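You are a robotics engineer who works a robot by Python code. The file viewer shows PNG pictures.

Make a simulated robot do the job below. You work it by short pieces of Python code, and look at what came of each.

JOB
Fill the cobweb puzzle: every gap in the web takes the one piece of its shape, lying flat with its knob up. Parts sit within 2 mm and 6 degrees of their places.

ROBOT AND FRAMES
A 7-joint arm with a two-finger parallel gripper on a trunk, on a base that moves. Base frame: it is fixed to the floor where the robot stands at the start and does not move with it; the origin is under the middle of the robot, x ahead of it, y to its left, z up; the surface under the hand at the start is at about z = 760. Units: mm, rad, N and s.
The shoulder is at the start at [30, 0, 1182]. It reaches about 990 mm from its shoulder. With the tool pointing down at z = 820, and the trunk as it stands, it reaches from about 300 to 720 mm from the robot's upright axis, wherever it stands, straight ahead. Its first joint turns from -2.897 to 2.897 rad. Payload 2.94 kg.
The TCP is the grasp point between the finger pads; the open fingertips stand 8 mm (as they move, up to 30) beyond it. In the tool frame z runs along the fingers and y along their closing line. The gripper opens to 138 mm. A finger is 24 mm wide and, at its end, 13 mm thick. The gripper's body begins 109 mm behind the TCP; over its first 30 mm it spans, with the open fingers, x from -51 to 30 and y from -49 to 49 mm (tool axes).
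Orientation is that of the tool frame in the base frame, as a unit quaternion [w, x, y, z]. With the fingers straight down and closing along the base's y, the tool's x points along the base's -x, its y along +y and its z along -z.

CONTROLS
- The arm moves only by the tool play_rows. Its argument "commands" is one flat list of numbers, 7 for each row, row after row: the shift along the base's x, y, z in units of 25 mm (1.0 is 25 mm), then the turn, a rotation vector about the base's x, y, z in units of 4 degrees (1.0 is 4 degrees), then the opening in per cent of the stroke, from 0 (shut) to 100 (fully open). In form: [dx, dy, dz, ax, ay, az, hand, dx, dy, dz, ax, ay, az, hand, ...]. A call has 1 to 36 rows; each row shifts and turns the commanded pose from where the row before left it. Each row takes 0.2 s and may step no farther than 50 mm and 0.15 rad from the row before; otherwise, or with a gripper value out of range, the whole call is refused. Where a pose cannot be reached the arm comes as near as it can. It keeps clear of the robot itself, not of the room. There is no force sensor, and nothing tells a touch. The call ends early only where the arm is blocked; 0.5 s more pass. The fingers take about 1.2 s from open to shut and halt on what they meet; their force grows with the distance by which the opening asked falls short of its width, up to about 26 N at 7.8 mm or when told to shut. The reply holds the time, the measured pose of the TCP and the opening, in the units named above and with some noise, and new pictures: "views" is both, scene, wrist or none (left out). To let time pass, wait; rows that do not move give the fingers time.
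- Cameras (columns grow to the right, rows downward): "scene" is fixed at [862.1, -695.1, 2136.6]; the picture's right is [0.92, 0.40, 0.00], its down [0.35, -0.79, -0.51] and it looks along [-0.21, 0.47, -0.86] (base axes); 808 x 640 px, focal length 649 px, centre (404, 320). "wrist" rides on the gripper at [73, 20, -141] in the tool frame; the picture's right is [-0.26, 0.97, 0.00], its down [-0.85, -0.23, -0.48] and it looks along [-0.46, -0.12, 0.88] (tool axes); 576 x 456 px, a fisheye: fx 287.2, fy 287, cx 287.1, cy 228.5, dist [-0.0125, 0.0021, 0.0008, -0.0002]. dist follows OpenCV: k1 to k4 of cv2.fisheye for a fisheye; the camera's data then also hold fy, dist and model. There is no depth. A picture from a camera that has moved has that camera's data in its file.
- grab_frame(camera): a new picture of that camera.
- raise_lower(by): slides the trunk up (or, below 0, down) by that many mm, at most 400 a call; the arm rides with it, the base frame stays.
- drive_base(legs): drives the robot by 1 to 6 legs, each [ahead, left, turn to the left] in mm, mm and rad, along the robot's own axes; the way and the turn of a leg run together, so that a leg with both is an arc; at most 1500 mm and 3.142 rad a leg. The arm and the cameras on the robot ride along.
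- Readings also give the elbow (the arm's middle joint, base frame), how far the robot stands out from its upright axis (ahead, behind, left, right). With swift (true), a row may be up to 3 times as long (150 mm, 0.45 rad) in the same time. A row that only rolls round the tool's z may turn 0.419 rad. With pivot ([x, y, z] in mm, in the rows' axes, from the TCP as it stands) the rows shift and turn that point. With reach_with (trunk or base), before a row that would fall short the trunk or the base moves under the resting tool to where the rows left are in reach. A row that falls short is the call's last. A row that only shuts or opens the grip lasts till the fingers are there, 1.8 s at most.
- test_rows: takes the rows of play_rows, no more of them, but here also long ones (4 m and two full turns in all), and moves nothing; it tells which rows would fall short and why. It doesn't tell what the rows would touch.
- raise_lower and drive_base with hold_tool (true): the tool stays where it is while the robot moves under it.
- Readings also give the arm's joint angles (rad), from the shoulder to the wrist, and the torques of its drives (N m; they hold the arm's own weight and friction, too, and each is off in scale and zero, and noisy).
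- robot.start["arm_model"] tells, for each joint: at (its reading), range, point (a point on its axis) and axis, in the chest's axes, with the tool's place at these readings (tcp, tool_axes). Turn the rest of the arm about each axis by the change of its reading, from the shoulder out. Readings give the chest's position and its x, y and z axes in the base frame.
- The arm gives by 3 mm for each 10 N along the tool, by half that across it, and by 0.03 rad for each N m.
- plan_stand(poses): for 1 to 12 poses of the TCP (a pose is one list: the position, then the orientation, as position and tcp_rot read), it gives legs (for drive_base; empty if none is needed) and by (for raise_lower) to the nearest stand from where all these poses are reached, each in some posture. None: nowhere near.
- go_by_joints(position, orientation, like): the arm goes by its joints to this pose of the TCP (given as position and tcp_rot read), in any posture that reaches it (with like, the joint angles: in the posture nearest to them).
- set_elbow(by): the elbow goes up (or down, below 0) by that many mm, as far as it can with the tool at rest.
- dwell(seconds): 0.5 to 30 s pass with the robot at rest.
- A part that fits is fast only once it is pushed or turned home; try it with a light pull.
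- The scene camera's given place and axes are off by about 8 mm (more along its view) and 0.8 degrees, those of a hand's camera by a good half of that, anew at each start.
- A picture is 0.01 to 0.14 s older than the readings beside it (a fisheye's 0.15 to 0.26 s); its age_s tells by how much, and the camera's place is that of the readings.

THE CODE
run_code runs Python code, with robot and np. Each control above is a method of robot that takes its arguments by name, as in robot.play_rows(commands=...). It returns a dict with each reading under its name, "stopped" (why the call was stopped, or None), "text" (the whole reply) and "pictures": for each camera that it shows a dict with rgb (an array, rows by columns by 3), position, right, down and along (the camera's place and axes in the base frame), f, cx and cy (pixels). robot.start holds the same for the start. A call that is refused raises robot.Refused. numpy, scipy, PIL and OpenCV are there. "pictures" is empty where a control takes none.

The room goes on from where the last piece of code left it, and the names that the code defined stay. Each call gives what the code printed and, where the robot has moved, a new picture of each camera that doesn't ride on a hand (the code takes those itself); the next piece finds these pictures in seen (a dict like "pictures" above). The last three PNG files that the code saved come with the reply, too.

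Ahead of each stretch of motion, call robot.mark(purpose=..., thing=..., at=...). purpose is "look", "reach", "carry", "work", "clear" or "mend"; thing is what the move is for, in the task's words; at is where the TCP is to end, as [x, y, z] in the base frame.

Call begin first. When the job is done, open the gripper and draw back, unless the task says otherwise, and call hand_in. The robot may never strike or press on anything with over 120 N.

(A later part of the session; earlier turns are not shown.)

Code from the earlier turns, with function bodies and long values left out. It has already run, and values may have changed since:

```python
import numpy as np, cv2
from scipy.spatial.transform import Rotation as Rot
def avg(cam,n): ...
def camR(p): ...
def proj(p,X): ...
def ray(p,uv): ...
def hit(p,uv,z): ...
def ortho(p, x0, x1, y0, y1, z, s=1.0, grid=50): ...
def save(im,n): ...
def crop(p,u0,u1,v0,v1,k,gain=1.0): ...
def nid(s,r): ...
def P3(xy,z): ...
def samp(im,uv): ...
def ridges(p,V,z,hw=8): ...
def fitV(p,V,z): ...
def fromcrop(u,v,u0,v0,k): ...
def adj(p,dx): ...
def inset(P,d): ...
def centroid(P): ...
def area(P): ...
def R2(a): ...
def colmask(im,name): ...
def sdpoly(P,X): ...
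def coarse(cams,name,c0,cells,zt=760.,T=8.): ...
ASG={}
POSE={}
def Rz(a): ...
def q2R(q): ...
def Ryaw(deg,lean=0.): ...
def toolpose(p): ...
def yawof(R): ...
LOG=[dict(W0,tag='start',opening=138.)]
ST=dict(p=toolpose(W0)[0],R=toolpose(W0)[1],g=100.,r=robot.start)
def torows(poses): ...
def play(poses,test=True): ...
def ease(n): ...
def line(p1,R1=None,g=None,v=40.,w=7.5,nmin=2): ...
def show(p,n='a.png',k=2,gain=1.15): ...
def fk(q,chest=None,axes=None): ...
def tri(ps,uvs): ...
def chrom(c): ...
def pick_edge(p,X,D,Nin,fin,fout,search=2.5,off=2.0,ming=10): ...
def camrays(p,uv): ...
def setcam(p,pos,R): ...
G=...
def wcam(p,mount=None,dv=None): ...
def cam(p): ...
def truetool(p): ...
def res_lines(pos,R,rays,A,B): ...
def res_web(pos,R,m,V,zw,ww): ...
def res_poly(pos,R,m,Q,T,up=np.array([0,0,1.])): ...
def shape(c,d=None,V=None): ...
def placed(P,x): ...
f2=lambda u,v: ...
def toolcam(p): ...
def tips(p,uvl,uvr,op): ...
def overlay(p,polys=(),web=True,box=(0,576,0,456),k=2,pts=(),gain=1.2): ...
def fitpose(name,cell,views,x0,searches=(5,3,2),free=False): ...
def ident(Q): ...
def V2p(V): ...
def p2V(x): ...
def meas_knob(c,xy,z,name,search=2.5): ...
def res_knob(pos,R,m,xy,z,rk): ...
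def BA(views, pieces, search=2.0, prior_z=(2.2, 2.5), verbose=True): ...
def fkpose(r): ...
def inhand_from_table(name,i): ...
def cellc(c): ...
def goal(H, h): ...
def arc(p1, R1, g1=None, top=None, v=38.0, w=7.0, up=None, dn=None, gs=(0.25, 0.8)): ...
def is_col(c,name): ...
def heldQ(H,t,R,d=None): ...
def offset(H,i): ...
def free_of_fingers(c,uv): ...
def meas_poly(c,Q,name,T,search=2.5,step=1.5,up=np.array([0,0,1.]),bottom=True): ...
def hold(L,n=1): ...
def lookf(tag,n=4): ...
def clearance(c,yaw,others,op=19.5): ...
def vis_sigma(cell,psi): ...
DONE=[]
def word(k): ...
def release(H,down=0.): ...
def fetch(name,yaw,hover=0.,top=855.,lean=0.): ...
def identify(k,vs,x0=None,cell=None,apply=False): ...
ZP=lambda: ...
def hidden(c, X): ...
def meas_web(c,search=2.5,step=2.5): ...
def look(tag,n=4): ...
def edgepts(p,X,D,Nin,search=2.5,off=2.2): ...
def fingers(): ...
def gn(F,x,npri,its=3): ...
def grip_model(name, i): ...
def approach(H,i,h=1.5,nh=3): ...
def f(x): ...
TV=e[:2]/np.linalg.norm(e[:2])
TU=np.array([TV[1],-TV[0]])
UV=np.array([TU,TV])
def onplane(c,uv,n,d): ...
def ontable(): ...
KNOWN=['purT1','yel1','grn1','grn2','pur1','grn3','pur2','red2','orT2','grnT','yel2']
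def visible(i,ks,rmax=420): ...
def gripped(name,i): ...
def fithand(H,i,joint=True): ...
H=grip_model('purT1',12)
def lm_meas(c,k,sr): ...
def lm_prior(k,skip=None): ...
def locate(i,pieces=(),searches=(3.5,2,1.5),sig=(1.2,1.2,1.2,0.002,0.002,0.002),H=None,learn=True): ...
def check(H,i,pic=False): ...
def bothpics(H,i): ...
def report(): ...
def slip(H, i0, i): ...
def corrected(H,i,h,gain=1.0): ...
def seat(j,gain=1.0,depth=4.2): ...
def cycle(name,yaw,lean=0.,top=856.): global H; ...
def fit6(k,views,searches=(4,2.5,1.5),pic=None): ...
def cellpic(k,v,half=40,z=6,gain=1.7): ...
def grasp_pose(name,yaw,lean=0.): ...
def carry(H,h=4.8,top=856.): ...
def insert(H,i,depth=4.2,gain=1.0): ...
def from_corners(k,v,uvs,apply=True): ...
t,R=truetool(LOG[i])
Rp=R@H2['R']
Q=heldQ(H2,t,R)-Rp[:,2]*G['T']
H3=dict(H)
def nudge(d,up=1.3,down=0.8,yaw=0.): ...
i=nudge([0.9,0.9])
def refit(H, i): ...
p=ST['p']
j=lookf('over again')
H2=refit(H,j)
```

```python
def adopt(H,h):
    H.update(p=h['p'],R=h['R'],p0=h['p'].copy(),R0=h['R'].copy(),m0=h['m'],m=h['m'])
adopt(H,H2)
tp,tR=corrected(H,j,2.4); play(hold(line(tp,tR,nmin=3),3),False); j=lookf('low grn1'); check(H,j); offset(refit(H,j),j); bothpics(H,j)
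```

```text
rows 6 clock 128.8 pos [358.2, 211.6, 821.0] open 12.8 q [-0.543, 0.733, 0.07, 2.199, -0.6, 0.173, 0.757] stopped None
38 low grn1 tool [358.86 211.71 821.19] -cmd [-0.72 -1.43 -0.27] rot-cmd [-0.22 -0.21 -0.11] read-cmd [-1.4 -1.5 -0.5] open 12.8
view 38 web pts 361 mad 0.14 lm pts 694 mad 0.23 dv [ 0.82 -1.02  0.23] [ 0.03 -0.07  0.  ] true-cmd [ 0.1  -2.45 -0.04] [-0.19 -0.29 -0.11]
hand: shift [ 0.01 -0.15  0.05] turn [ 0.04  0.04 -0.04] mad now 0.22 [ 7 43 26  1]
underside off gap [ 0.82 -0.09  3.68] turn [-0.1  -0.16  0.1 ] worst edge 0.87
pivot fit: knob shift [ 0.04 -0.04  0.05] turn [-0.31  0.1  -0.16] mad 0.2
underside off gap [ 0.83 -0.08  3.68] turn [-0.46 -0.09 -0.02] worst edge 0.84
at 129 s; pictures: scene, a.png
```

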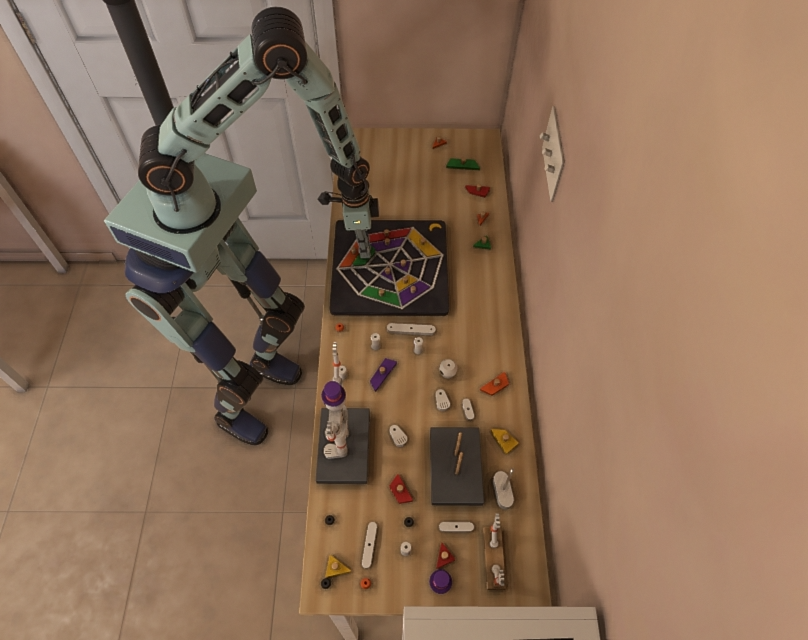

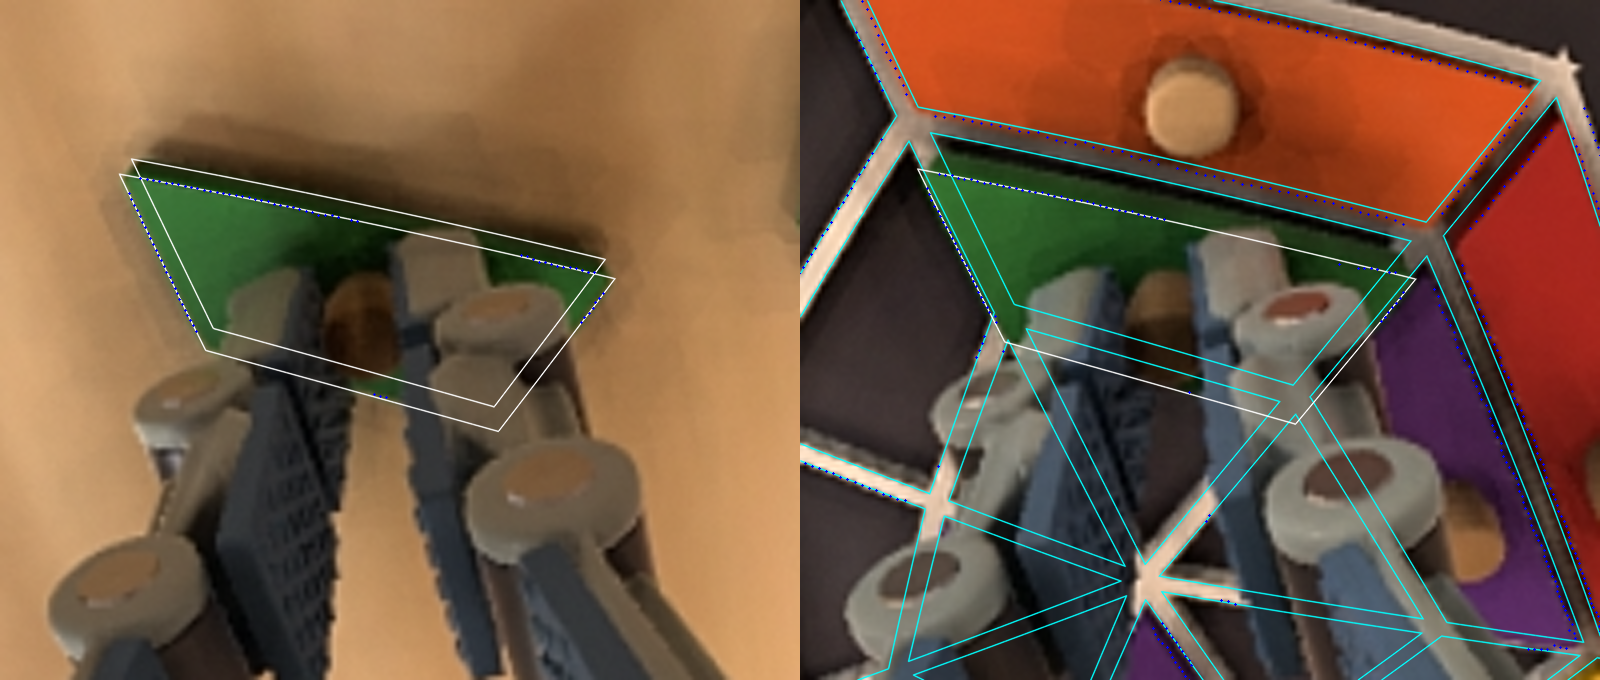

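```python
def settle(j,tol=0.5,h=1.7,tries=2):
    # bring the piece over its gap within tol, measured
    e,rv,w=offset(H,j)
    for n in range(tries):
        if w<tol: break
        j=approach(H,j,h,2) if False else None or j
        tp,tR=corrected(H,j,h); play(hold(line(tp,tR),3),False); j=lookf('low '+H['name']); e,rv,w=check(H,j); h=max(1.2,h-0.3)
    return j,w
robot.mark(purpose='carry',thing=word(H['name'])+' to its gap in the web',at=goal(H,-5)[0].round(1).tolist())
j,w=settle(j,tries=1); offset(refit(H,j),j); bothpics(H,j)
if w<0.55: i=seat(j,0.7)
```

```text
underside off gap [ 0.82 -0.09  3.68] turn [-0.1  -0.16  0.1 ] worst edge 0.87
rows 5 clock 129.9 pos [357.3, 210.3, 818.6] open 12.8 q [-0.55, 0.738, 0.063, 2.201, -0.602, 0.164, 0.761] stopped None
39 low grn1 tool [359.32 210.47 817.84] -cmd [ 0.52 -2.72 -1.64] rot-cmd [-0.41 -0.28 -0.07] read-cmd [-1.5 -2.9 -0.9] open 12.8
view 39 web pts 352 mad 0.11 lm pts 699 mad 0.22 dv [-0.74 -0.19  0.84] [0.13 0.02 0.01] true-cmd [-0.23 -2.91 -0.8 ] [-0.28 -0.25 -0.06]
hand: shift [ 0.01 -0.03  0.04] turn [ 0.06  0.04 -0.05] mad now 0.44 [ 7 48 26]
underside off gap [-0.34 -0.38  0.92] turn [-0.12 -0.05  0.09] worst edge 0.37
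pivot fit: knob shift [ 0.02 -0.02  0.1 ] turn [0.18 0.23 0.07] mad 0.48
underside off gap [-0.41 -0.33  0.99] turn [-0.01  0.15  0.21] worst edge 0.52
rows 5 clock 131.0 pos [357.4, 211.5, 814.6] open 12.8 q [-0.546, 0.754, 0.061, 2.196, -0.602, 0.148, 0.759] stopped None
40 in grn1 tool [358.23 210.84 814.07] -cmd [-0.83 -2.59 -0.29] rot-cmd [ 0.13 -0.18  0.01] read-cmd [-1.7 -1.9  0.2] open 12.8
view 40 web pts 369 mad 0.12 lm pts 686 mad 0.21 dv [0.72 0.16 0.01] [ 0.04 -0.02 -0.07] true-cmd [-0.11 -2.43 -0.28] [ 0.17 -0.19 -0.06]
hand: shift [ 0.01 -0.1   0.04] turn [ 0.04  0.01 -0.21] mad now 0.17 [ 7 50 26]
underside off gap [-0.03  0.6  -3.67] turn [ 0.37  0.02 -0.11] worst edge 0.58
[-1.31, -11.67, 0.46, -2.74, 0.1, 0.0, 0.02] [-0.37, -12.28, 0.45, -3.34, 0.11, 0.02, 0.02]
at 131 s; pictures: scene, a.png
```

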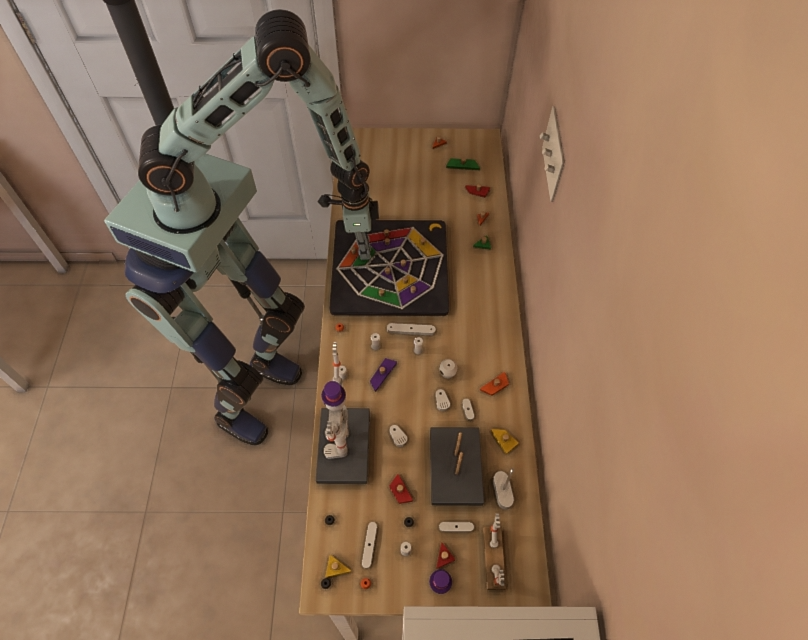

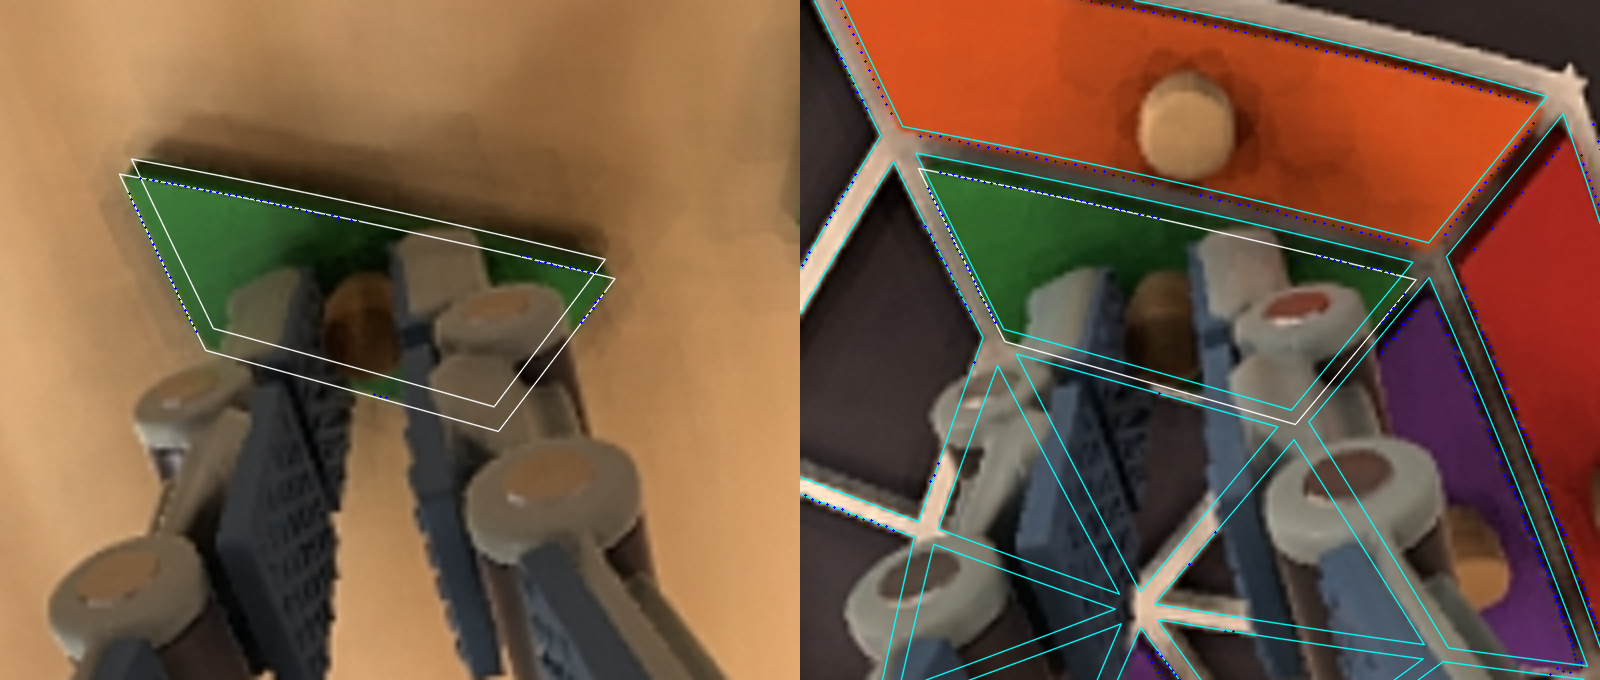

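```python
have=[ASG[k] for k in DONE]+[(1,1)]
for c,ys in [((4,0),list(range(-136,-112,3))+list(range(44,66,4))),((6,0),range(-50,5,5)),((2,0),list(range(150,195,5))+[50,60,70,80,90,100])]:
    print(c,[(y,round(float(clearance(c,y,have)),1),round(float(vis_sigma(c,y)[0]),2)) for y in ys])
print(ST['r']['text'])
print(np.array([np.r_[truetool(p)[0]-p['cmd'][0]] for p in LOG[1:] if 'dv' in p]).round(1).T)
```

```text
(4, 0) [(-136, 4.0, 0.51), (-133, 4.8, 0.53), (-130, 4.9, 0.51), (-127, 4.3, 0.53), (-124, 3.6, 0.28), (-121, 2.8, 0.24), (-118, 2.0, 0.23), (-115, 1.1, 0.23), (44, 4.0, 0.18), (48, 4.9, 0.17), (52, 4.5, 0.16), (56, 3.6, 0.16), (60, 2.6, 0.17), (64, 1.4, 0.25)]
(6, 0) [(-50, 11.9, 0.41), (-45, 11.6, 0.41), (-40, 11.1, 0.41), (-35, 10.3, 0.41), (-30, 9.4, 0.25), (-25, 8.2, 0.21), (-20, 6.8, 0.19), (-15, 5.2, 0.19), (-10, 3.5, 0.18), (-5, 1.6, 0.16), (0, -0.2, 0.15)]
(2, 0) [(150, 10.6, 0.7), (155, 11.4, 0.64), (160, 11.9, 0.41), (165, 12.2, 0.25), (170, 12.3, 0.26), (175, 12.1, 0.23), (180, 11.7, 0.23), (185, 11.1, 0.22), (190, 10.2, 0.22), (50, -1.4, 0.25), (60, -0.1, 0.21), (70, 1.2, 0.24), (80, 1.5, 0.23), (90, 0.9, 0.23), (100, -0.5, 0.26)]
clock: 131.0
position: [357.4, 211.5, 814.6]
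tcp_rot: [0.04, -0.211, 0.977, -0.007]
opening: 12.8
joint angles: [-0.546, 0.754, 0.061, 2.196, -0.602, 0.148, 0.759]
joint torques: [-1.31, -11.67, 0.46, -2.74, 0.1, 0.0, 0.02]
elbow: [263.1, 142.1, 1422.7]
joints allow a turn about the tool's z of: [4.014, -4.363]
trunk travel left (down, up): [-402.0, 51.0]
robot x, y, heading: [-0.7, -3.7, 0.002]
stands out: [402.0, 283.0, 286.0, 283.0]
chest position: [-0.1, 0.6, 1181.3]
chest axes: [[1.0, 0.0, -0.0001], [0.0, 1.0, 0.0], [0.0001, 0.0, 1.0]]
[[ 0.1 -0.1 -0.2  0.5 -0.5 -1.  -0.   1.6 -0.1  0.2 -0.3  1.   0.6  0.5  0.8  0.1  0.3  0.3  0.8  1.4  1.   0.8  0.4 -0.4  1.1  0.7  1.7 -0.6 -0.1 -1.  -0.7
  -0.4 -1.4  0.8  0.8  0.2 -0.5  0.1 -0.2 -0.1]
 [-1.8 -2.  -0.5 -1.2 -0.6 -0.8 -1.  -1.1 -0.5 -1.  -0.4 -1.7 -0.4 -1.  -0.5  0.1  0.1 -0.4 -0.2 -0.3  0.5 -1.3 -1.4 -0.6  1.   0.5 -0.6 -1.3 -1.3 -1.7 -1.3
  -2.3 -2.6 -0.8 -2.1 -3.  -2.6 -2.5 -2.9 -2.4]
 [ 0.2  1.8 -0.   1.3  0.5 -0.5  1.9  0.3  0.5  0.1  0.2 -0.5  0.5  0.1 -1.1  0.5  0.2 -0.6 -0.1  0.1  0.  -0.3  0.7 -0.2 -0.5 -0.9 -0.  -0.6 -1.  -0.8 -0.6
  -0.9  0.  -1.1  1.3  1.7 -1.3 -0.  -0.8 -0.3]]
at 131 s; pictures: none, as the robot has not moved
```

```python
KNOWN.append('orT1')
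OD=dict(R=np.eye(3),t=np.zeros(3))   # world = R @ reported + t
def torows(poses):
    p,R=ST['p'],ST['R']; rows=[]
    for q,Q,g in poses:
        rows+= [*(OD['R'].T@(q-p)/25),*(OD['R'].T@np.degrees(Rot.from_matrix(Q@R.T).as_rotvec())/4),g]; p,R=q,Q
    return [float(x) for x in rows]
_avg=avg
def avg(camn,n):
    q=_avg(camn,n)
    if camn=='wrist':
        q['position']=OD['R']@q['position']+OD['t']
        for k in ['right','down','along']: q[k]=OD['R']@q[k]
    return q
def step_to(u,v,thing):
    r0=ST['r']; b=np.array(r0['robot x, y, heading']); bw=(OD['R']@np.r_[b[:2],0]+OD['t'])[:2]; hw=b[2]+np.arctan2(OD['R'][1,0],OD['R'][0,0])
    d=u*TU+v*TV-bw; leg=R2(hw).T@d
    robot.mark(purpose='reach',thing=thing,at=(ST['p']+np.r_[d,0]).round(1).tolist())
    r=robot.drive_base(legs=[[float(leg[0]),float(leg[1]),0.]]); print(leg,r['text']); ST['r']=r; b1=np.array(r['robot x, y, heading'])
    Rr=Rz(b1[2]-b[2]); pr=OD['R'].T@(ST['p']-OD['t']); pr=Rr@(pr-np.r_[b[:2],0])+np.r_[b1[:2],0]
    ST['p']=OD['R']@pr+OD['t']; ST['R']=Rr@ST['R']; return r
release(H,0)
play(line(ST['p']+[0,0,44],g=20,v=25,nmin=3))
step_to(7,212,'green triangle piece')
i=lookf('stand B'); show(LOG[i],'b.png')
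save(overlay(LOG[i],[P3(placed(shape(ASG[k]),POSE[k]),G['zp']) for k in ['grn2','red2','orT2','grnT','orT1']]),'a.png')
```

```text
rows 1 clock 131.8 pos [357.3, 211.5, 814.5] open 19.1 q [-0.546, 0.754, 0.061, 2.196, -0.602, 0.148, 0.759] stopped None
rows 3 clock 132.9 pos [358.7, 210.1, 857.6] open 27.8 q [-0.45, 0.634, 0.166, 2.222, -0.562, 0.267, 0.698] stopped None
[-76.22290343 201.3718802 ] clock: 135.3
position: [279.4, 409.1, 857.5]
tcp_rot: [0.038, -0.213, 0.976, -0.008]
opening: 27.8
joint angles: [-0.45, 0.634, 0.166, 2.222, -0.562, 0.267, 0.696]
joint torques: [-0.07, -11.2, 1.09, -4.1, 0.17, -0.14, -0.08]
elbow: [165.4, 306.4, 1452.6]
trunk travel left (down, up): [-402.0, 52.0]
robot x, y, heading: [-78.8, 196.3, 0.009]
stands out: [403.0, 283.0, 286.0, 283.0]
chest position: [-77.0, 196.9, 1181.4]
chest axes: [[1.0, 0.0044, -0.0002], [-0.0044, 1.0, 0.0002], [0.0002, -0.0002, 1.0]]
41 stand B tool [280.37 408.46 858.74] -cmd [ 0.95 -7.48  0.38] rot-cmd [-0.1   0.08 -0.15] read-cmd [-0.  -6.8 -0.9] open 27.8
at 135 s; pictures: scene, b.png, a.png
```

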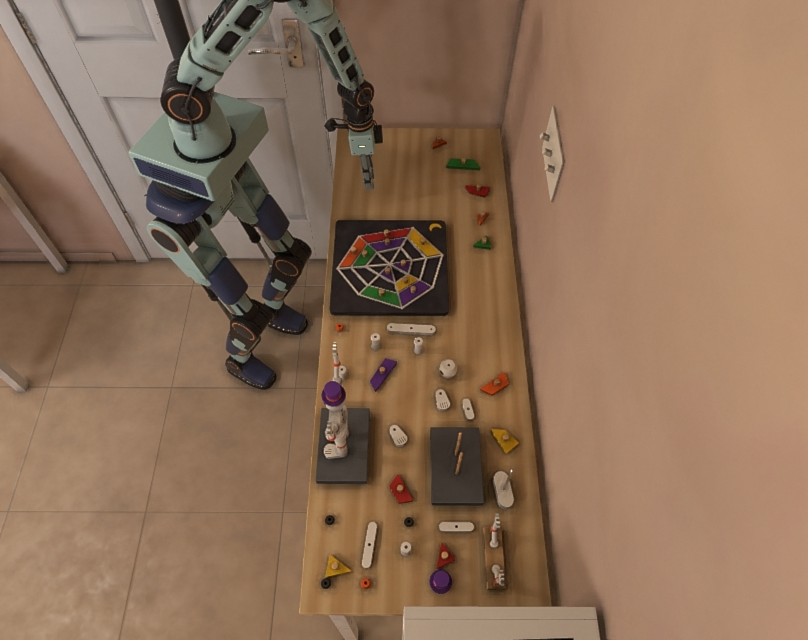

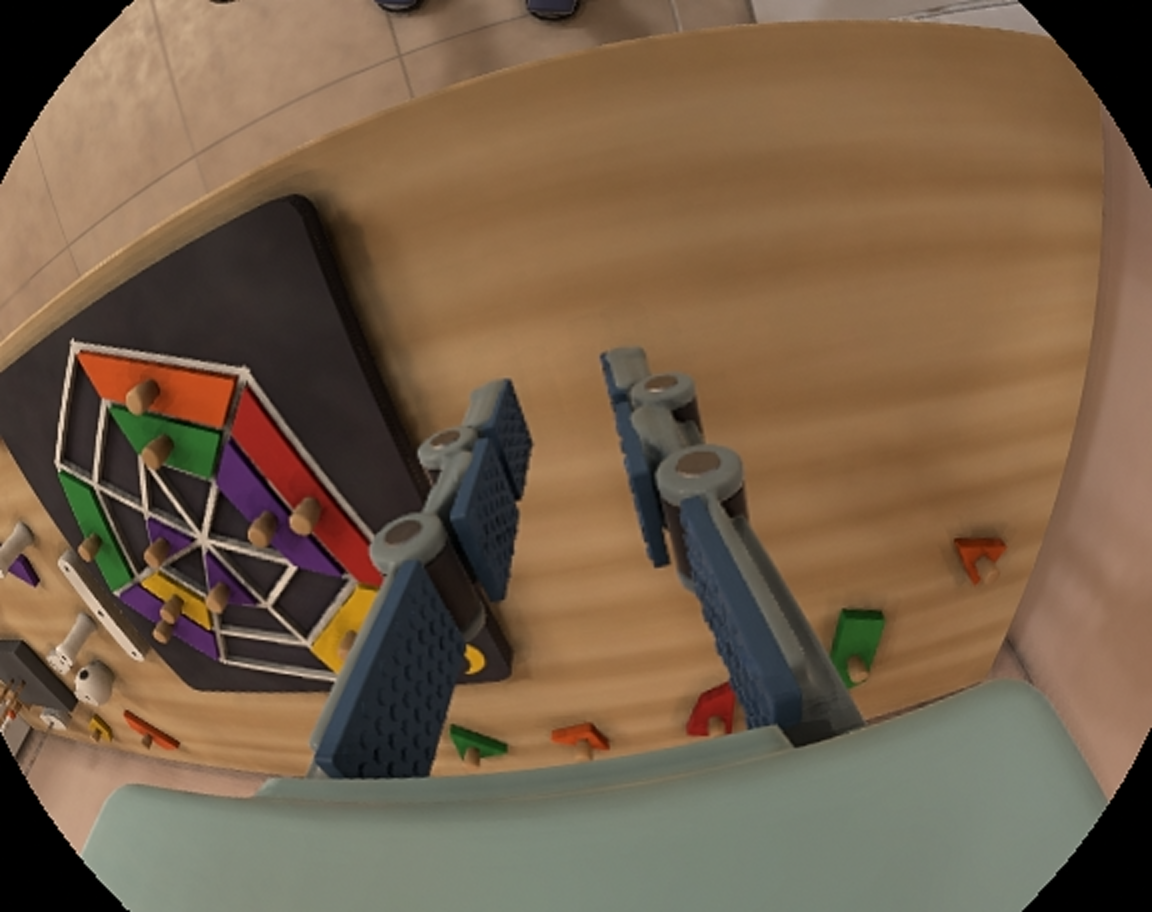

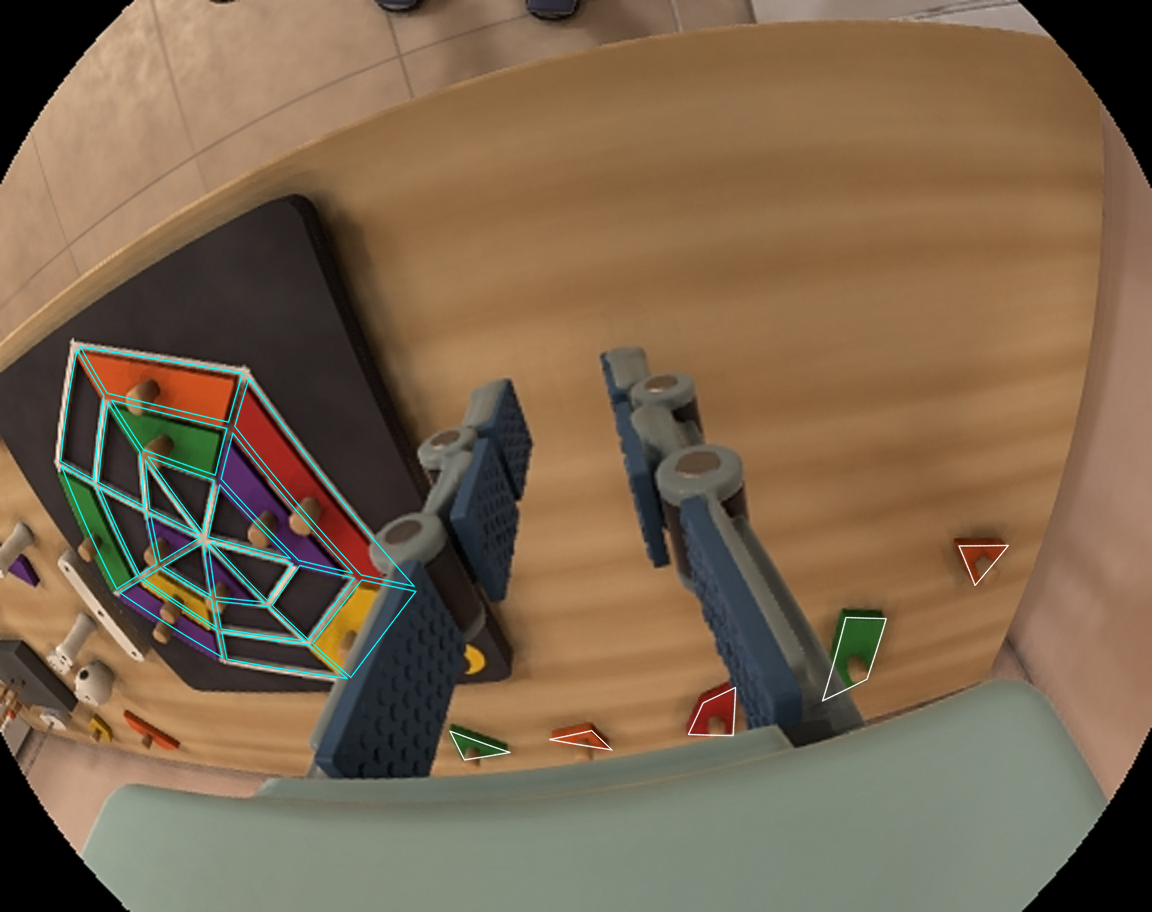

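```python
locate(i,['grn2','orT2','grnT','orT1','red2'],sig=(3,3,1.2,0.002,0.002,0.006))
t,R=truetool(LOG[i]); ST['p']=t.copy(); ST['R']=Rz(0.0044-0.007)@ST['R']; print(np.degrees(Rot.from_matrix(R@ST['R'].T).as_rotvec()))
def wristD(name,yaw,lean):
    tp,tR=grasp_pose(name,yaw,lean); w=tp-tR[:,2]*272; c=np.array(ST['r']['chest position']); sh=c+np.array(ST['r']['chest axes'][0])*30
    return round(float(np.linalg.norm(w-sh))),(UV@w[:2]).round(0).tolist()
for k,y,l in [('grnT',-41,-9),('grn2',-40,0),('grn2',-30,-5),('red2',-38,-9),('orT1',157,0),('orT2',42,-5)]: print(k,y,l,wristD(k,y,l))
```

```text
view 41 web pts 394 mad 0.14 lm pts 0 mad None dv [-0.43  1.29 -1.08] [-0.04 -0.01 -0.08] true-cmd [ 0.52 -6.19 -0.7 ] [-0.14  0.07 -0.23]
[-0.14343848  0.07479708 -0.08092927]
grnT -41 -9 (686, [710.0, 149.0])
grn2 -40 0 (692, [687.0, 401.0])
grn2 -30 -5 (684, [672.0, 422.0])
red2 -38 -9 (693, [705.0, 339.0])
orT1 157 0 (662, [620.0, 490.0])
orT2 42 -5 (681, [707.0, 188.0])
at 135 s; pictures: none, as the robot has not moved
```

```python
BIAS=np.zeros(3)
def fetch(name,yaw,hover=0.,top=855.,lean=0.):
    tp,tR=grasp_pose(name,yaw,lean); robot.mark(purpose='reach',thing=word(name),at=tp.round(1).tolist()); tp=tp-BIAS*[1,1,0]+[0,0,0.3]
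    L=arc(tp+[0,0,hover],tR,g1=20.,top=max(top,ST['p'][2]),w=7.6)
    L=hold(L,2) if hover else hold(L,1)+[(tp,tR,0.)]*3
    if len(L)>36: play(L[:-3]); play(L[-3:],False)
    else: play(L)
    return lookf(('hover ' if hover else 'grip ')+name)
def carry(H,h=4.8,top=856.):
    tp,tR=goal(H,h); robot.mark(purpose='carry',thing=word(H['name'])+' to its gap in the web',at=goal(H,-5)[0].round(1).tolist())
    L=hold(arc(tp-BIAS*[1,1,0],tR,top=top,w=7.6),3)
    if len(L)>36: play(L[:36]); play(L[36:],False)
    else: play(L)
    return lookf('over '+H['name'])
def upd_bias(i,a=0.35):
    global BIAS
    BIAS=(1-a)*BIAS+a*(truetool(LOG[i])[0]-LOG[i]['cmd'][0])
def bring(name,yaw,lean=0.,top=856.):
    global H
    i=fetch(name,yaw,top=top,lean=lean); H=gripped(name,i); H['i0']=i; show(LOG[i],'b.png'); upd_bias(i)
    assert 11<LOG[i]['opening']<14.5
    j=carry(H,top=top); check(H,j); offset(refit(H,j),j); upd_bias(j); bothpics(H,j); show(LOG[j],'c.png'); return j
def letgo():
    e,_,_=offset(H,len(LOG)-1); assert e[2]<-2.5
    release(H,4.7+e[2] if 4.7+e[2]>1.2 else 0)
def cycle(name,yaw,lean=0.,top=856.):
    letgo(); return bring(name,yaw,lean,top)
j=bring('grnT',-43,-9)
```

```text
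rows 19 clock 139.6 pos [623.4, 389.4, 801.1] open 13.0 q [-0.33, 1.377, -0.002, 0.721, -0.168, 0.979, 1.176] stopped None
42 grip grnT tool [623.73 388.7  804.13] -cmd [-1.53 -0.6   0.76] rot-cmd [-0.14  0.18 -0.11] read-cmd [-1.9  0.1 -2.3] open 13.0
view 42 web pts 358 mad 0.17 lm pts 0 mad None dv [ 0.62  0.42 -0.8 ] [-0.01  0.02 -0.06] true-cmd [-0.91 -0.17 -0.04] [-0.15  0.2  -0.16]
in hand [ 0.76  0.38 31.58] moved [-0.8 -0.7] 0.02 mad 0.1 [ 3  6 56]
rows 16 clock 142.9 pos [443.0, 247.6, 825.4] open 13.0 q [-0.122, 0.826, 0.026, 1.911, -0.349, 0.291, 0.833] stopped None
43 over grnT tool [443.18 247.47 826.77] -cmd [ 0.83 -1.8   2.41] rot-cmd [-0.12  0.12  0.  ] read-cmd [ 0.7 -1.7  1. ] open 13.0
view 43 web pts 565 mad 0.12 lm pts 879 mad 0.29 dv [-0.52  0.27 -0.94] [ 0.12  0.07 -0.04] true-cmd [ 0.31 -1.52  1.47] [ 0.    0.19 -0.04]
hand: shift [-0.02 -0.03 -0.02] turn [0.07 0.   0.07] mad now 0.57 [3 6 5]
underside off gap [ 0.47 -1.48  6.24] turn [0.07 0.19 0.03] worst edge 1.49
pivot fit: knob shift [-0.01 -0.01 -0.01] turn [0.18 1.05 0.03] mad 0.6
underside off gap [ 0.13 -1.42  6.25] turn [ 0.18  1.24 -0.01] worst edge 1.22
at 143 s; pictures: scene, b.png, a.png, c.png
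```

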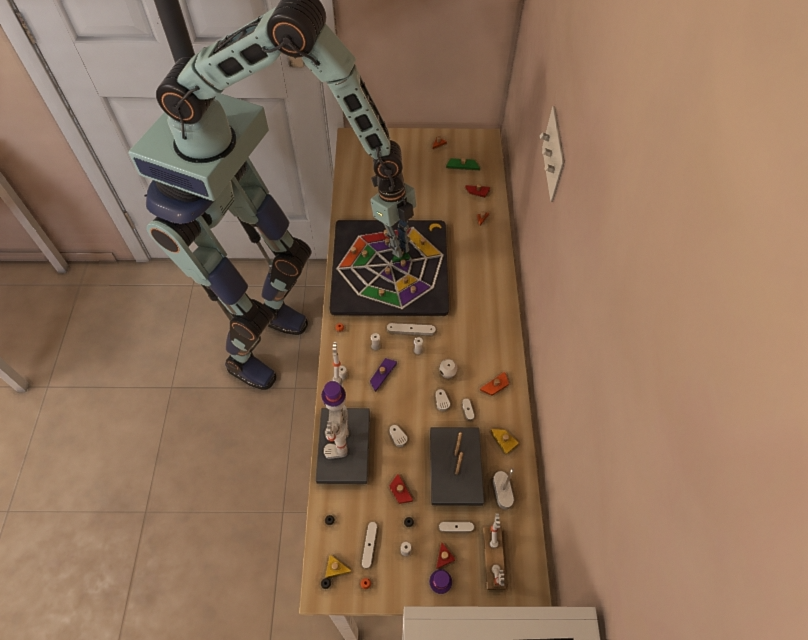

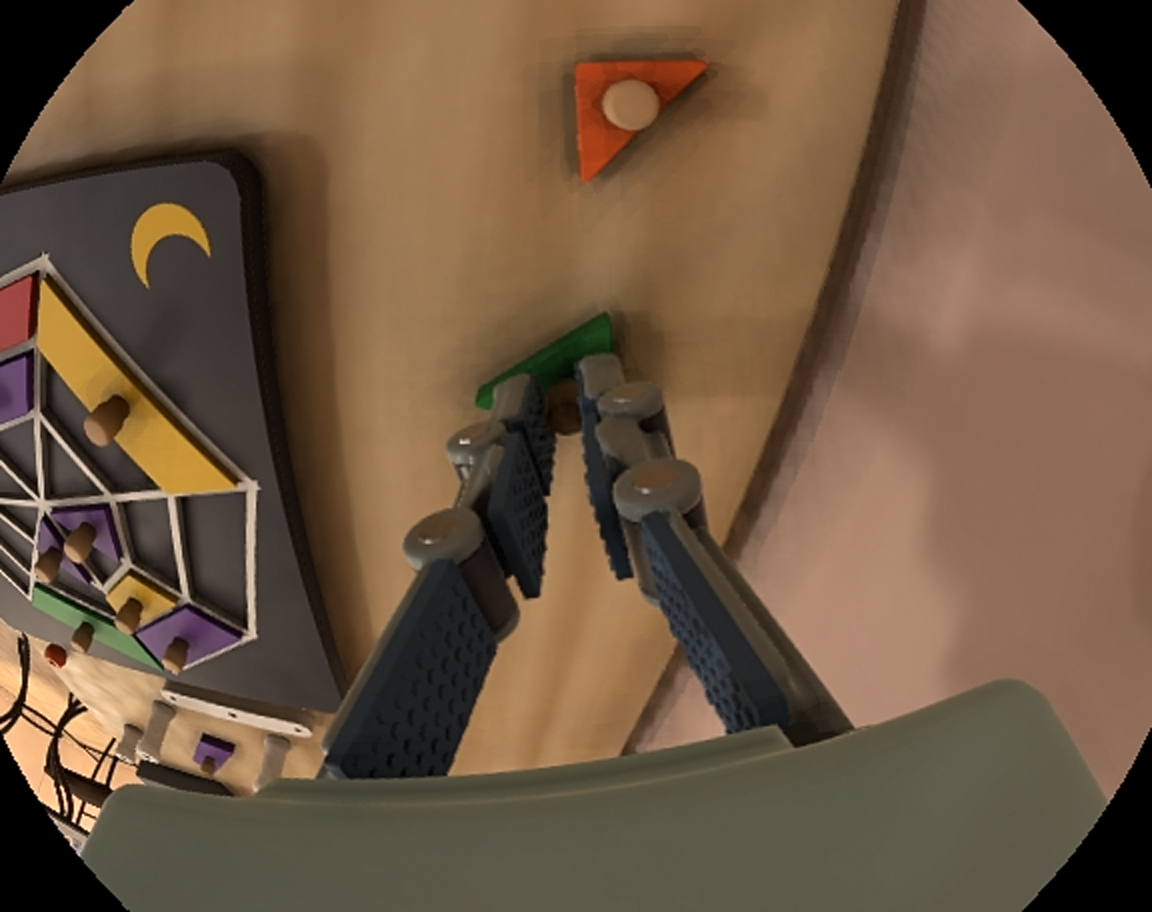

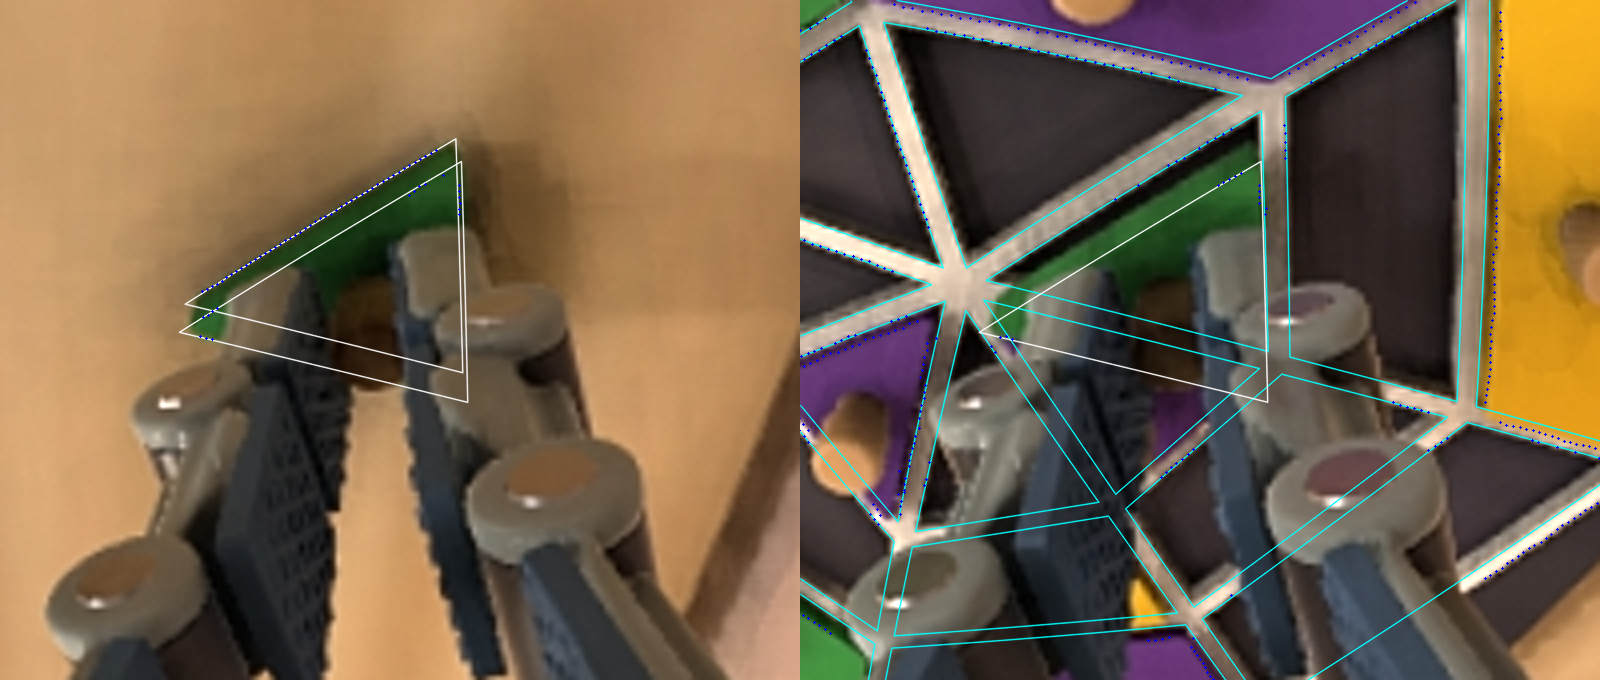

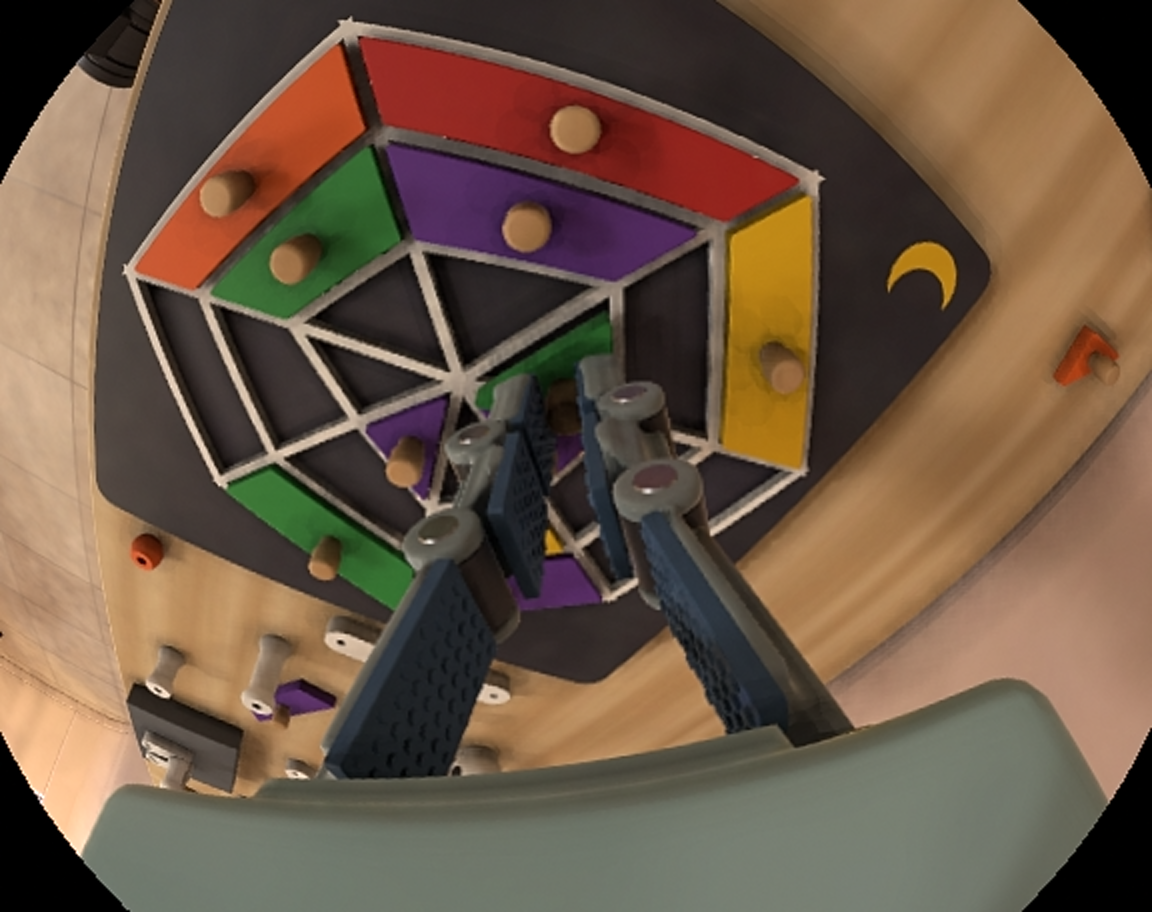

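```python
def settle(j,tol=0.5,h=1.9,tries=2):
    e,rv,w=offset(H,j)
    for n in range(tries):
        if w<tol: break
        tp,tR=corrected(H,j,h,1.0 if n==0 else 0.8); play(hold(line(tp,tR),3),False); j=lookf('low '+H['name']); e,rv,w=check(H,j); h=1.4
        tol=0.62
    return j,w
def finish(j):
    j,w=settle(j)
    if w<0.7: j=seat(j,0.65); offset(refit(H,j),j)
    else: bothpics(H,j)
    return j
i=finish(j)
```

```text
underside off gap [ 0.47 -1.48  6.24] turn [0.07 0.19 0.03] worst edge 1.49
rows 5 clock 144.0 pos [441.7, 250.1, 820.4] open 13.0 q [-0.131, 0.838, 0.021, 1.908, -0.349, 0.281, 0.838] stopped None
44 low grnT tool [442.2  250.09 820.59] -cmd [ 0.39 -0.69  0.57] rot-cmd [-0.04  0.24  0.11] read-cmd [-0.1 -0.7  0.4] open 13.0
view 44 web pts 550 mad 0.12 lm pts 877 mad 0.31 dv [-0.08 -0.83  0.01] [ 0.1   0.04 -0.14] true-cmd [ 0.31 -1.52  0.58] [ 0.05  0.28 -0.03]
hand: shift [-0.04 -0.13 -0.02] turn [ 0.08 -0.01  0.18] mad now 0.35 [3 6 5]
underside off gap [-0.08 -0.06  1.01] turn [0.1  0.18 0.13] worst edge 0.13
rows 5 clock 145.1 pos [440.9, 249.3, 814.3] open 13.0 q [-0.134, 0.85, 0.016, 1.904, -0.349, 0.272, 0.841] stopped None
45 in grnT tool [442.03 249.43 814.88] -cmd [ 0.21 -1.41  0.08] rot-cmd [-0.03  0.29  0.1 ] read-cmd [-0.9 -1.5 -0.5] open 13.0
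view 45 web pts 531 mad 0.12 lm pts 877 mad 0.32 dv [-0.21 -0.37  0.25] [ 0.12  0.11 -0.09] true-cmd [-0.   -1.78  0.33] [0.09 0.4  0.01]
hand: shift [-0.06 -0.12 -0.02] turn [ 0.08 -0.03  0.16] mad now 0.28 [ 3  6 10]
underside off gap [-0.42 -0.26 -4.47] turn [0.08 0.19 0.09] worst edge 0.45
[-0.15, -14.62, 0.08, -5.08, 0.03, -0.19, -0.01] [-0.34, -14.15, 0.09, -5.22, 0.03, -0.12, 0.03]
pivot fit: knob shift [-0.02 -0.05 -0.  ] turn [-0.05  3.12 -0.1 ] mad 0.3
underside off gap [-1.42 -0.21 -4.42] turn [-0.04  3.33 -0.17] worst edge 1.46
at 145 s; pictures: scene, a.png
```

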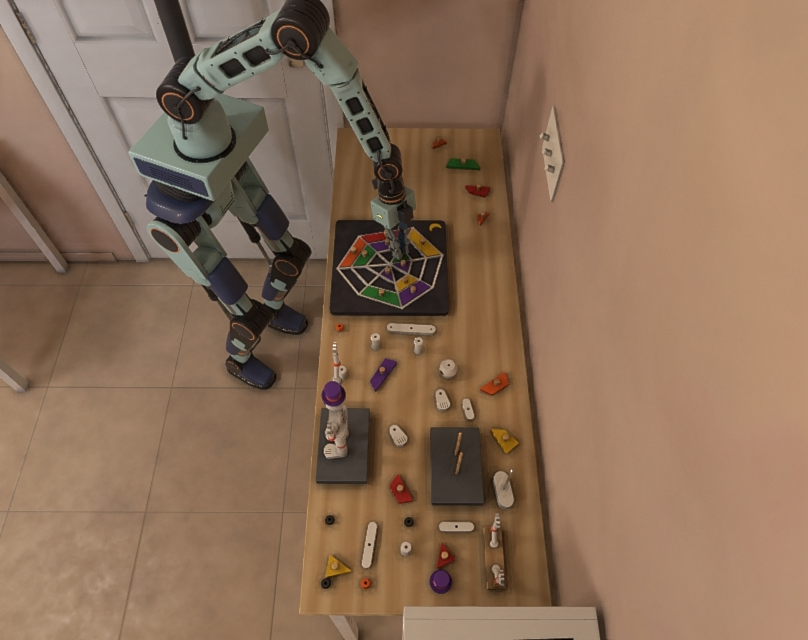

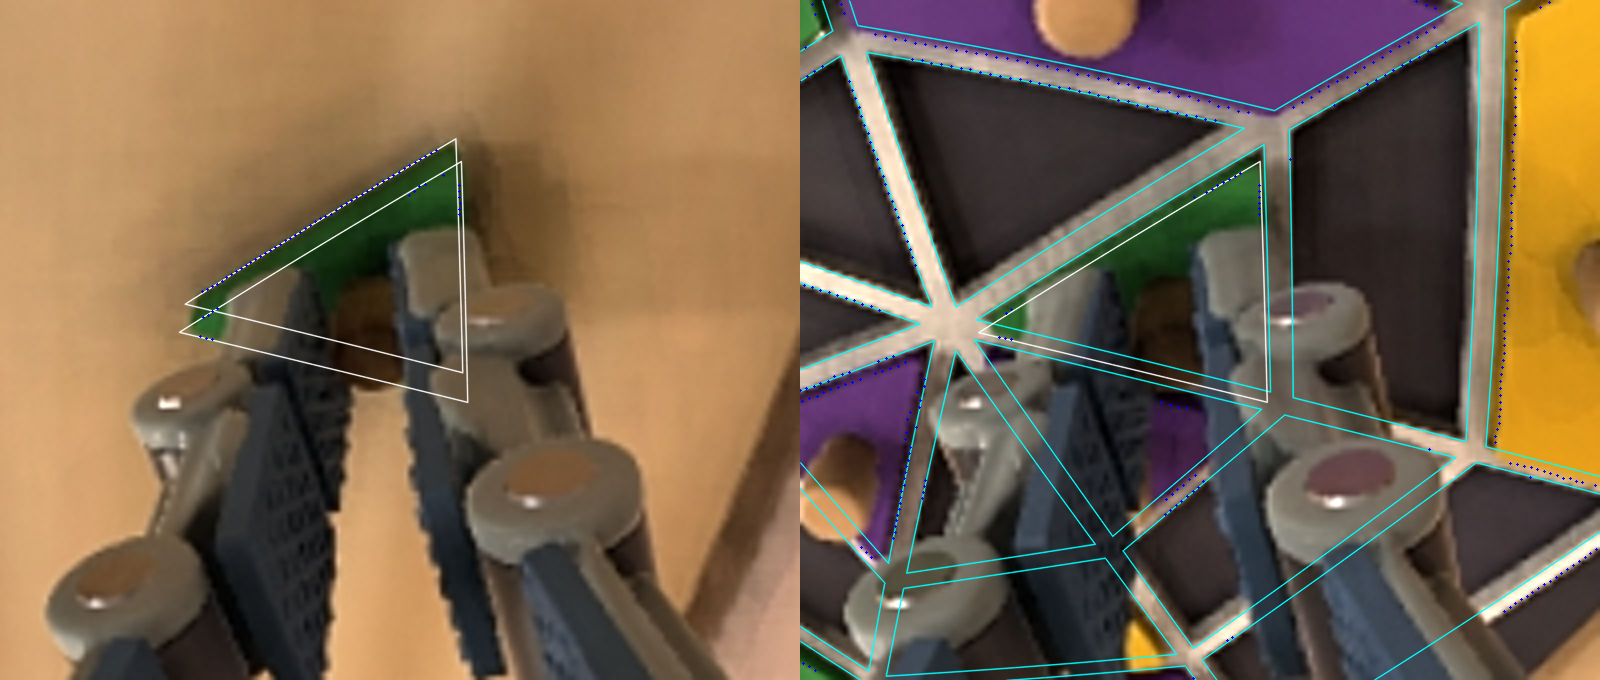

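```python
j=cycle('grn2',-28,-5)
```

```text
underside off gap [-0.42 -0.26 -4.47] turn [0.08 0.19 0.09] worst edge 0.45
rows 1 clock 145.7 pos [440.8, 249.3, 814.3] open 19.7 q [-0.134, 0.848, 0.014, 1.909, -0.351, 0.264, 0.841] stopped None
rows 23 clock 150.9 pos [470.7, 640.3, 804.1] open 12.9 q [-0.712, 1.353, 0.059, 0.768, -0.166, 1.002, 1.306] stopped None
46 grip grn2 tool [470.38 639.8  803.73] -cmd [-1.   -1.68  0.98] rot-cmd [-0.14  0.16 -0.07] read-cmd [-0.7 -1.2  1.3] open 12.9
view 46 web pts 110 mad 0.15 lm pts 0 mad None dv [ 0.36 -0.15 -0.4 ] [0.05 0.02 0.04] true-cmd [-0.64 -1.84  0.59] [-0.09  0.18 -0.02]
in hand [ 0.4   0.69 31.4 ] moved [-0.44 -1.25] -0.38 mad 0.25 [19 31 14 43]
rows 22 clock 155.4 pos [533.0, 239.0, 824.5] open 12.9 q [0.267, 1.066, 0.468, 1.463, -0.553, 0.686, -0.504] stopped None
47 over grn2 tool [533.81 238.56 823.88] -cmd [ 1.12 -1.23 -0.49] rot-cmd [-0.08  0.09 -0.05] read-cmd [ 0.3 -0.8  0.1] open 12.9
view 47 web pts 161 mad 0.1 lm pts 882 mad 0.23 dv [-0.18 -0.67  0.22] [ 0.11  0.06 -0.  ] true-cmd [ 0.94 -1.9  -0.27] [ 0.03  0.15 -0.06]
hand: shift [-0.1  -0.06  0.03] turn [ 0.02 -0.   -0.04] mad now 0.35 [15 26 16 18]
underside off gap [ 1.03 -0.92  4.56] turn [ 0.05  0.15 -0.09] worst edge 0.97
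pivot fit: knob shift [-0.18 -0.02 -0.06] turn [-0.01  0.08 -0.06] mad 0.28
underside off gap [ 0.92 -0.9   4.46] turn [ 0.01  0.22 -0.11] worst edge 0.89
at 155 s; pictures: scene, b.png, a.png, c.png
```

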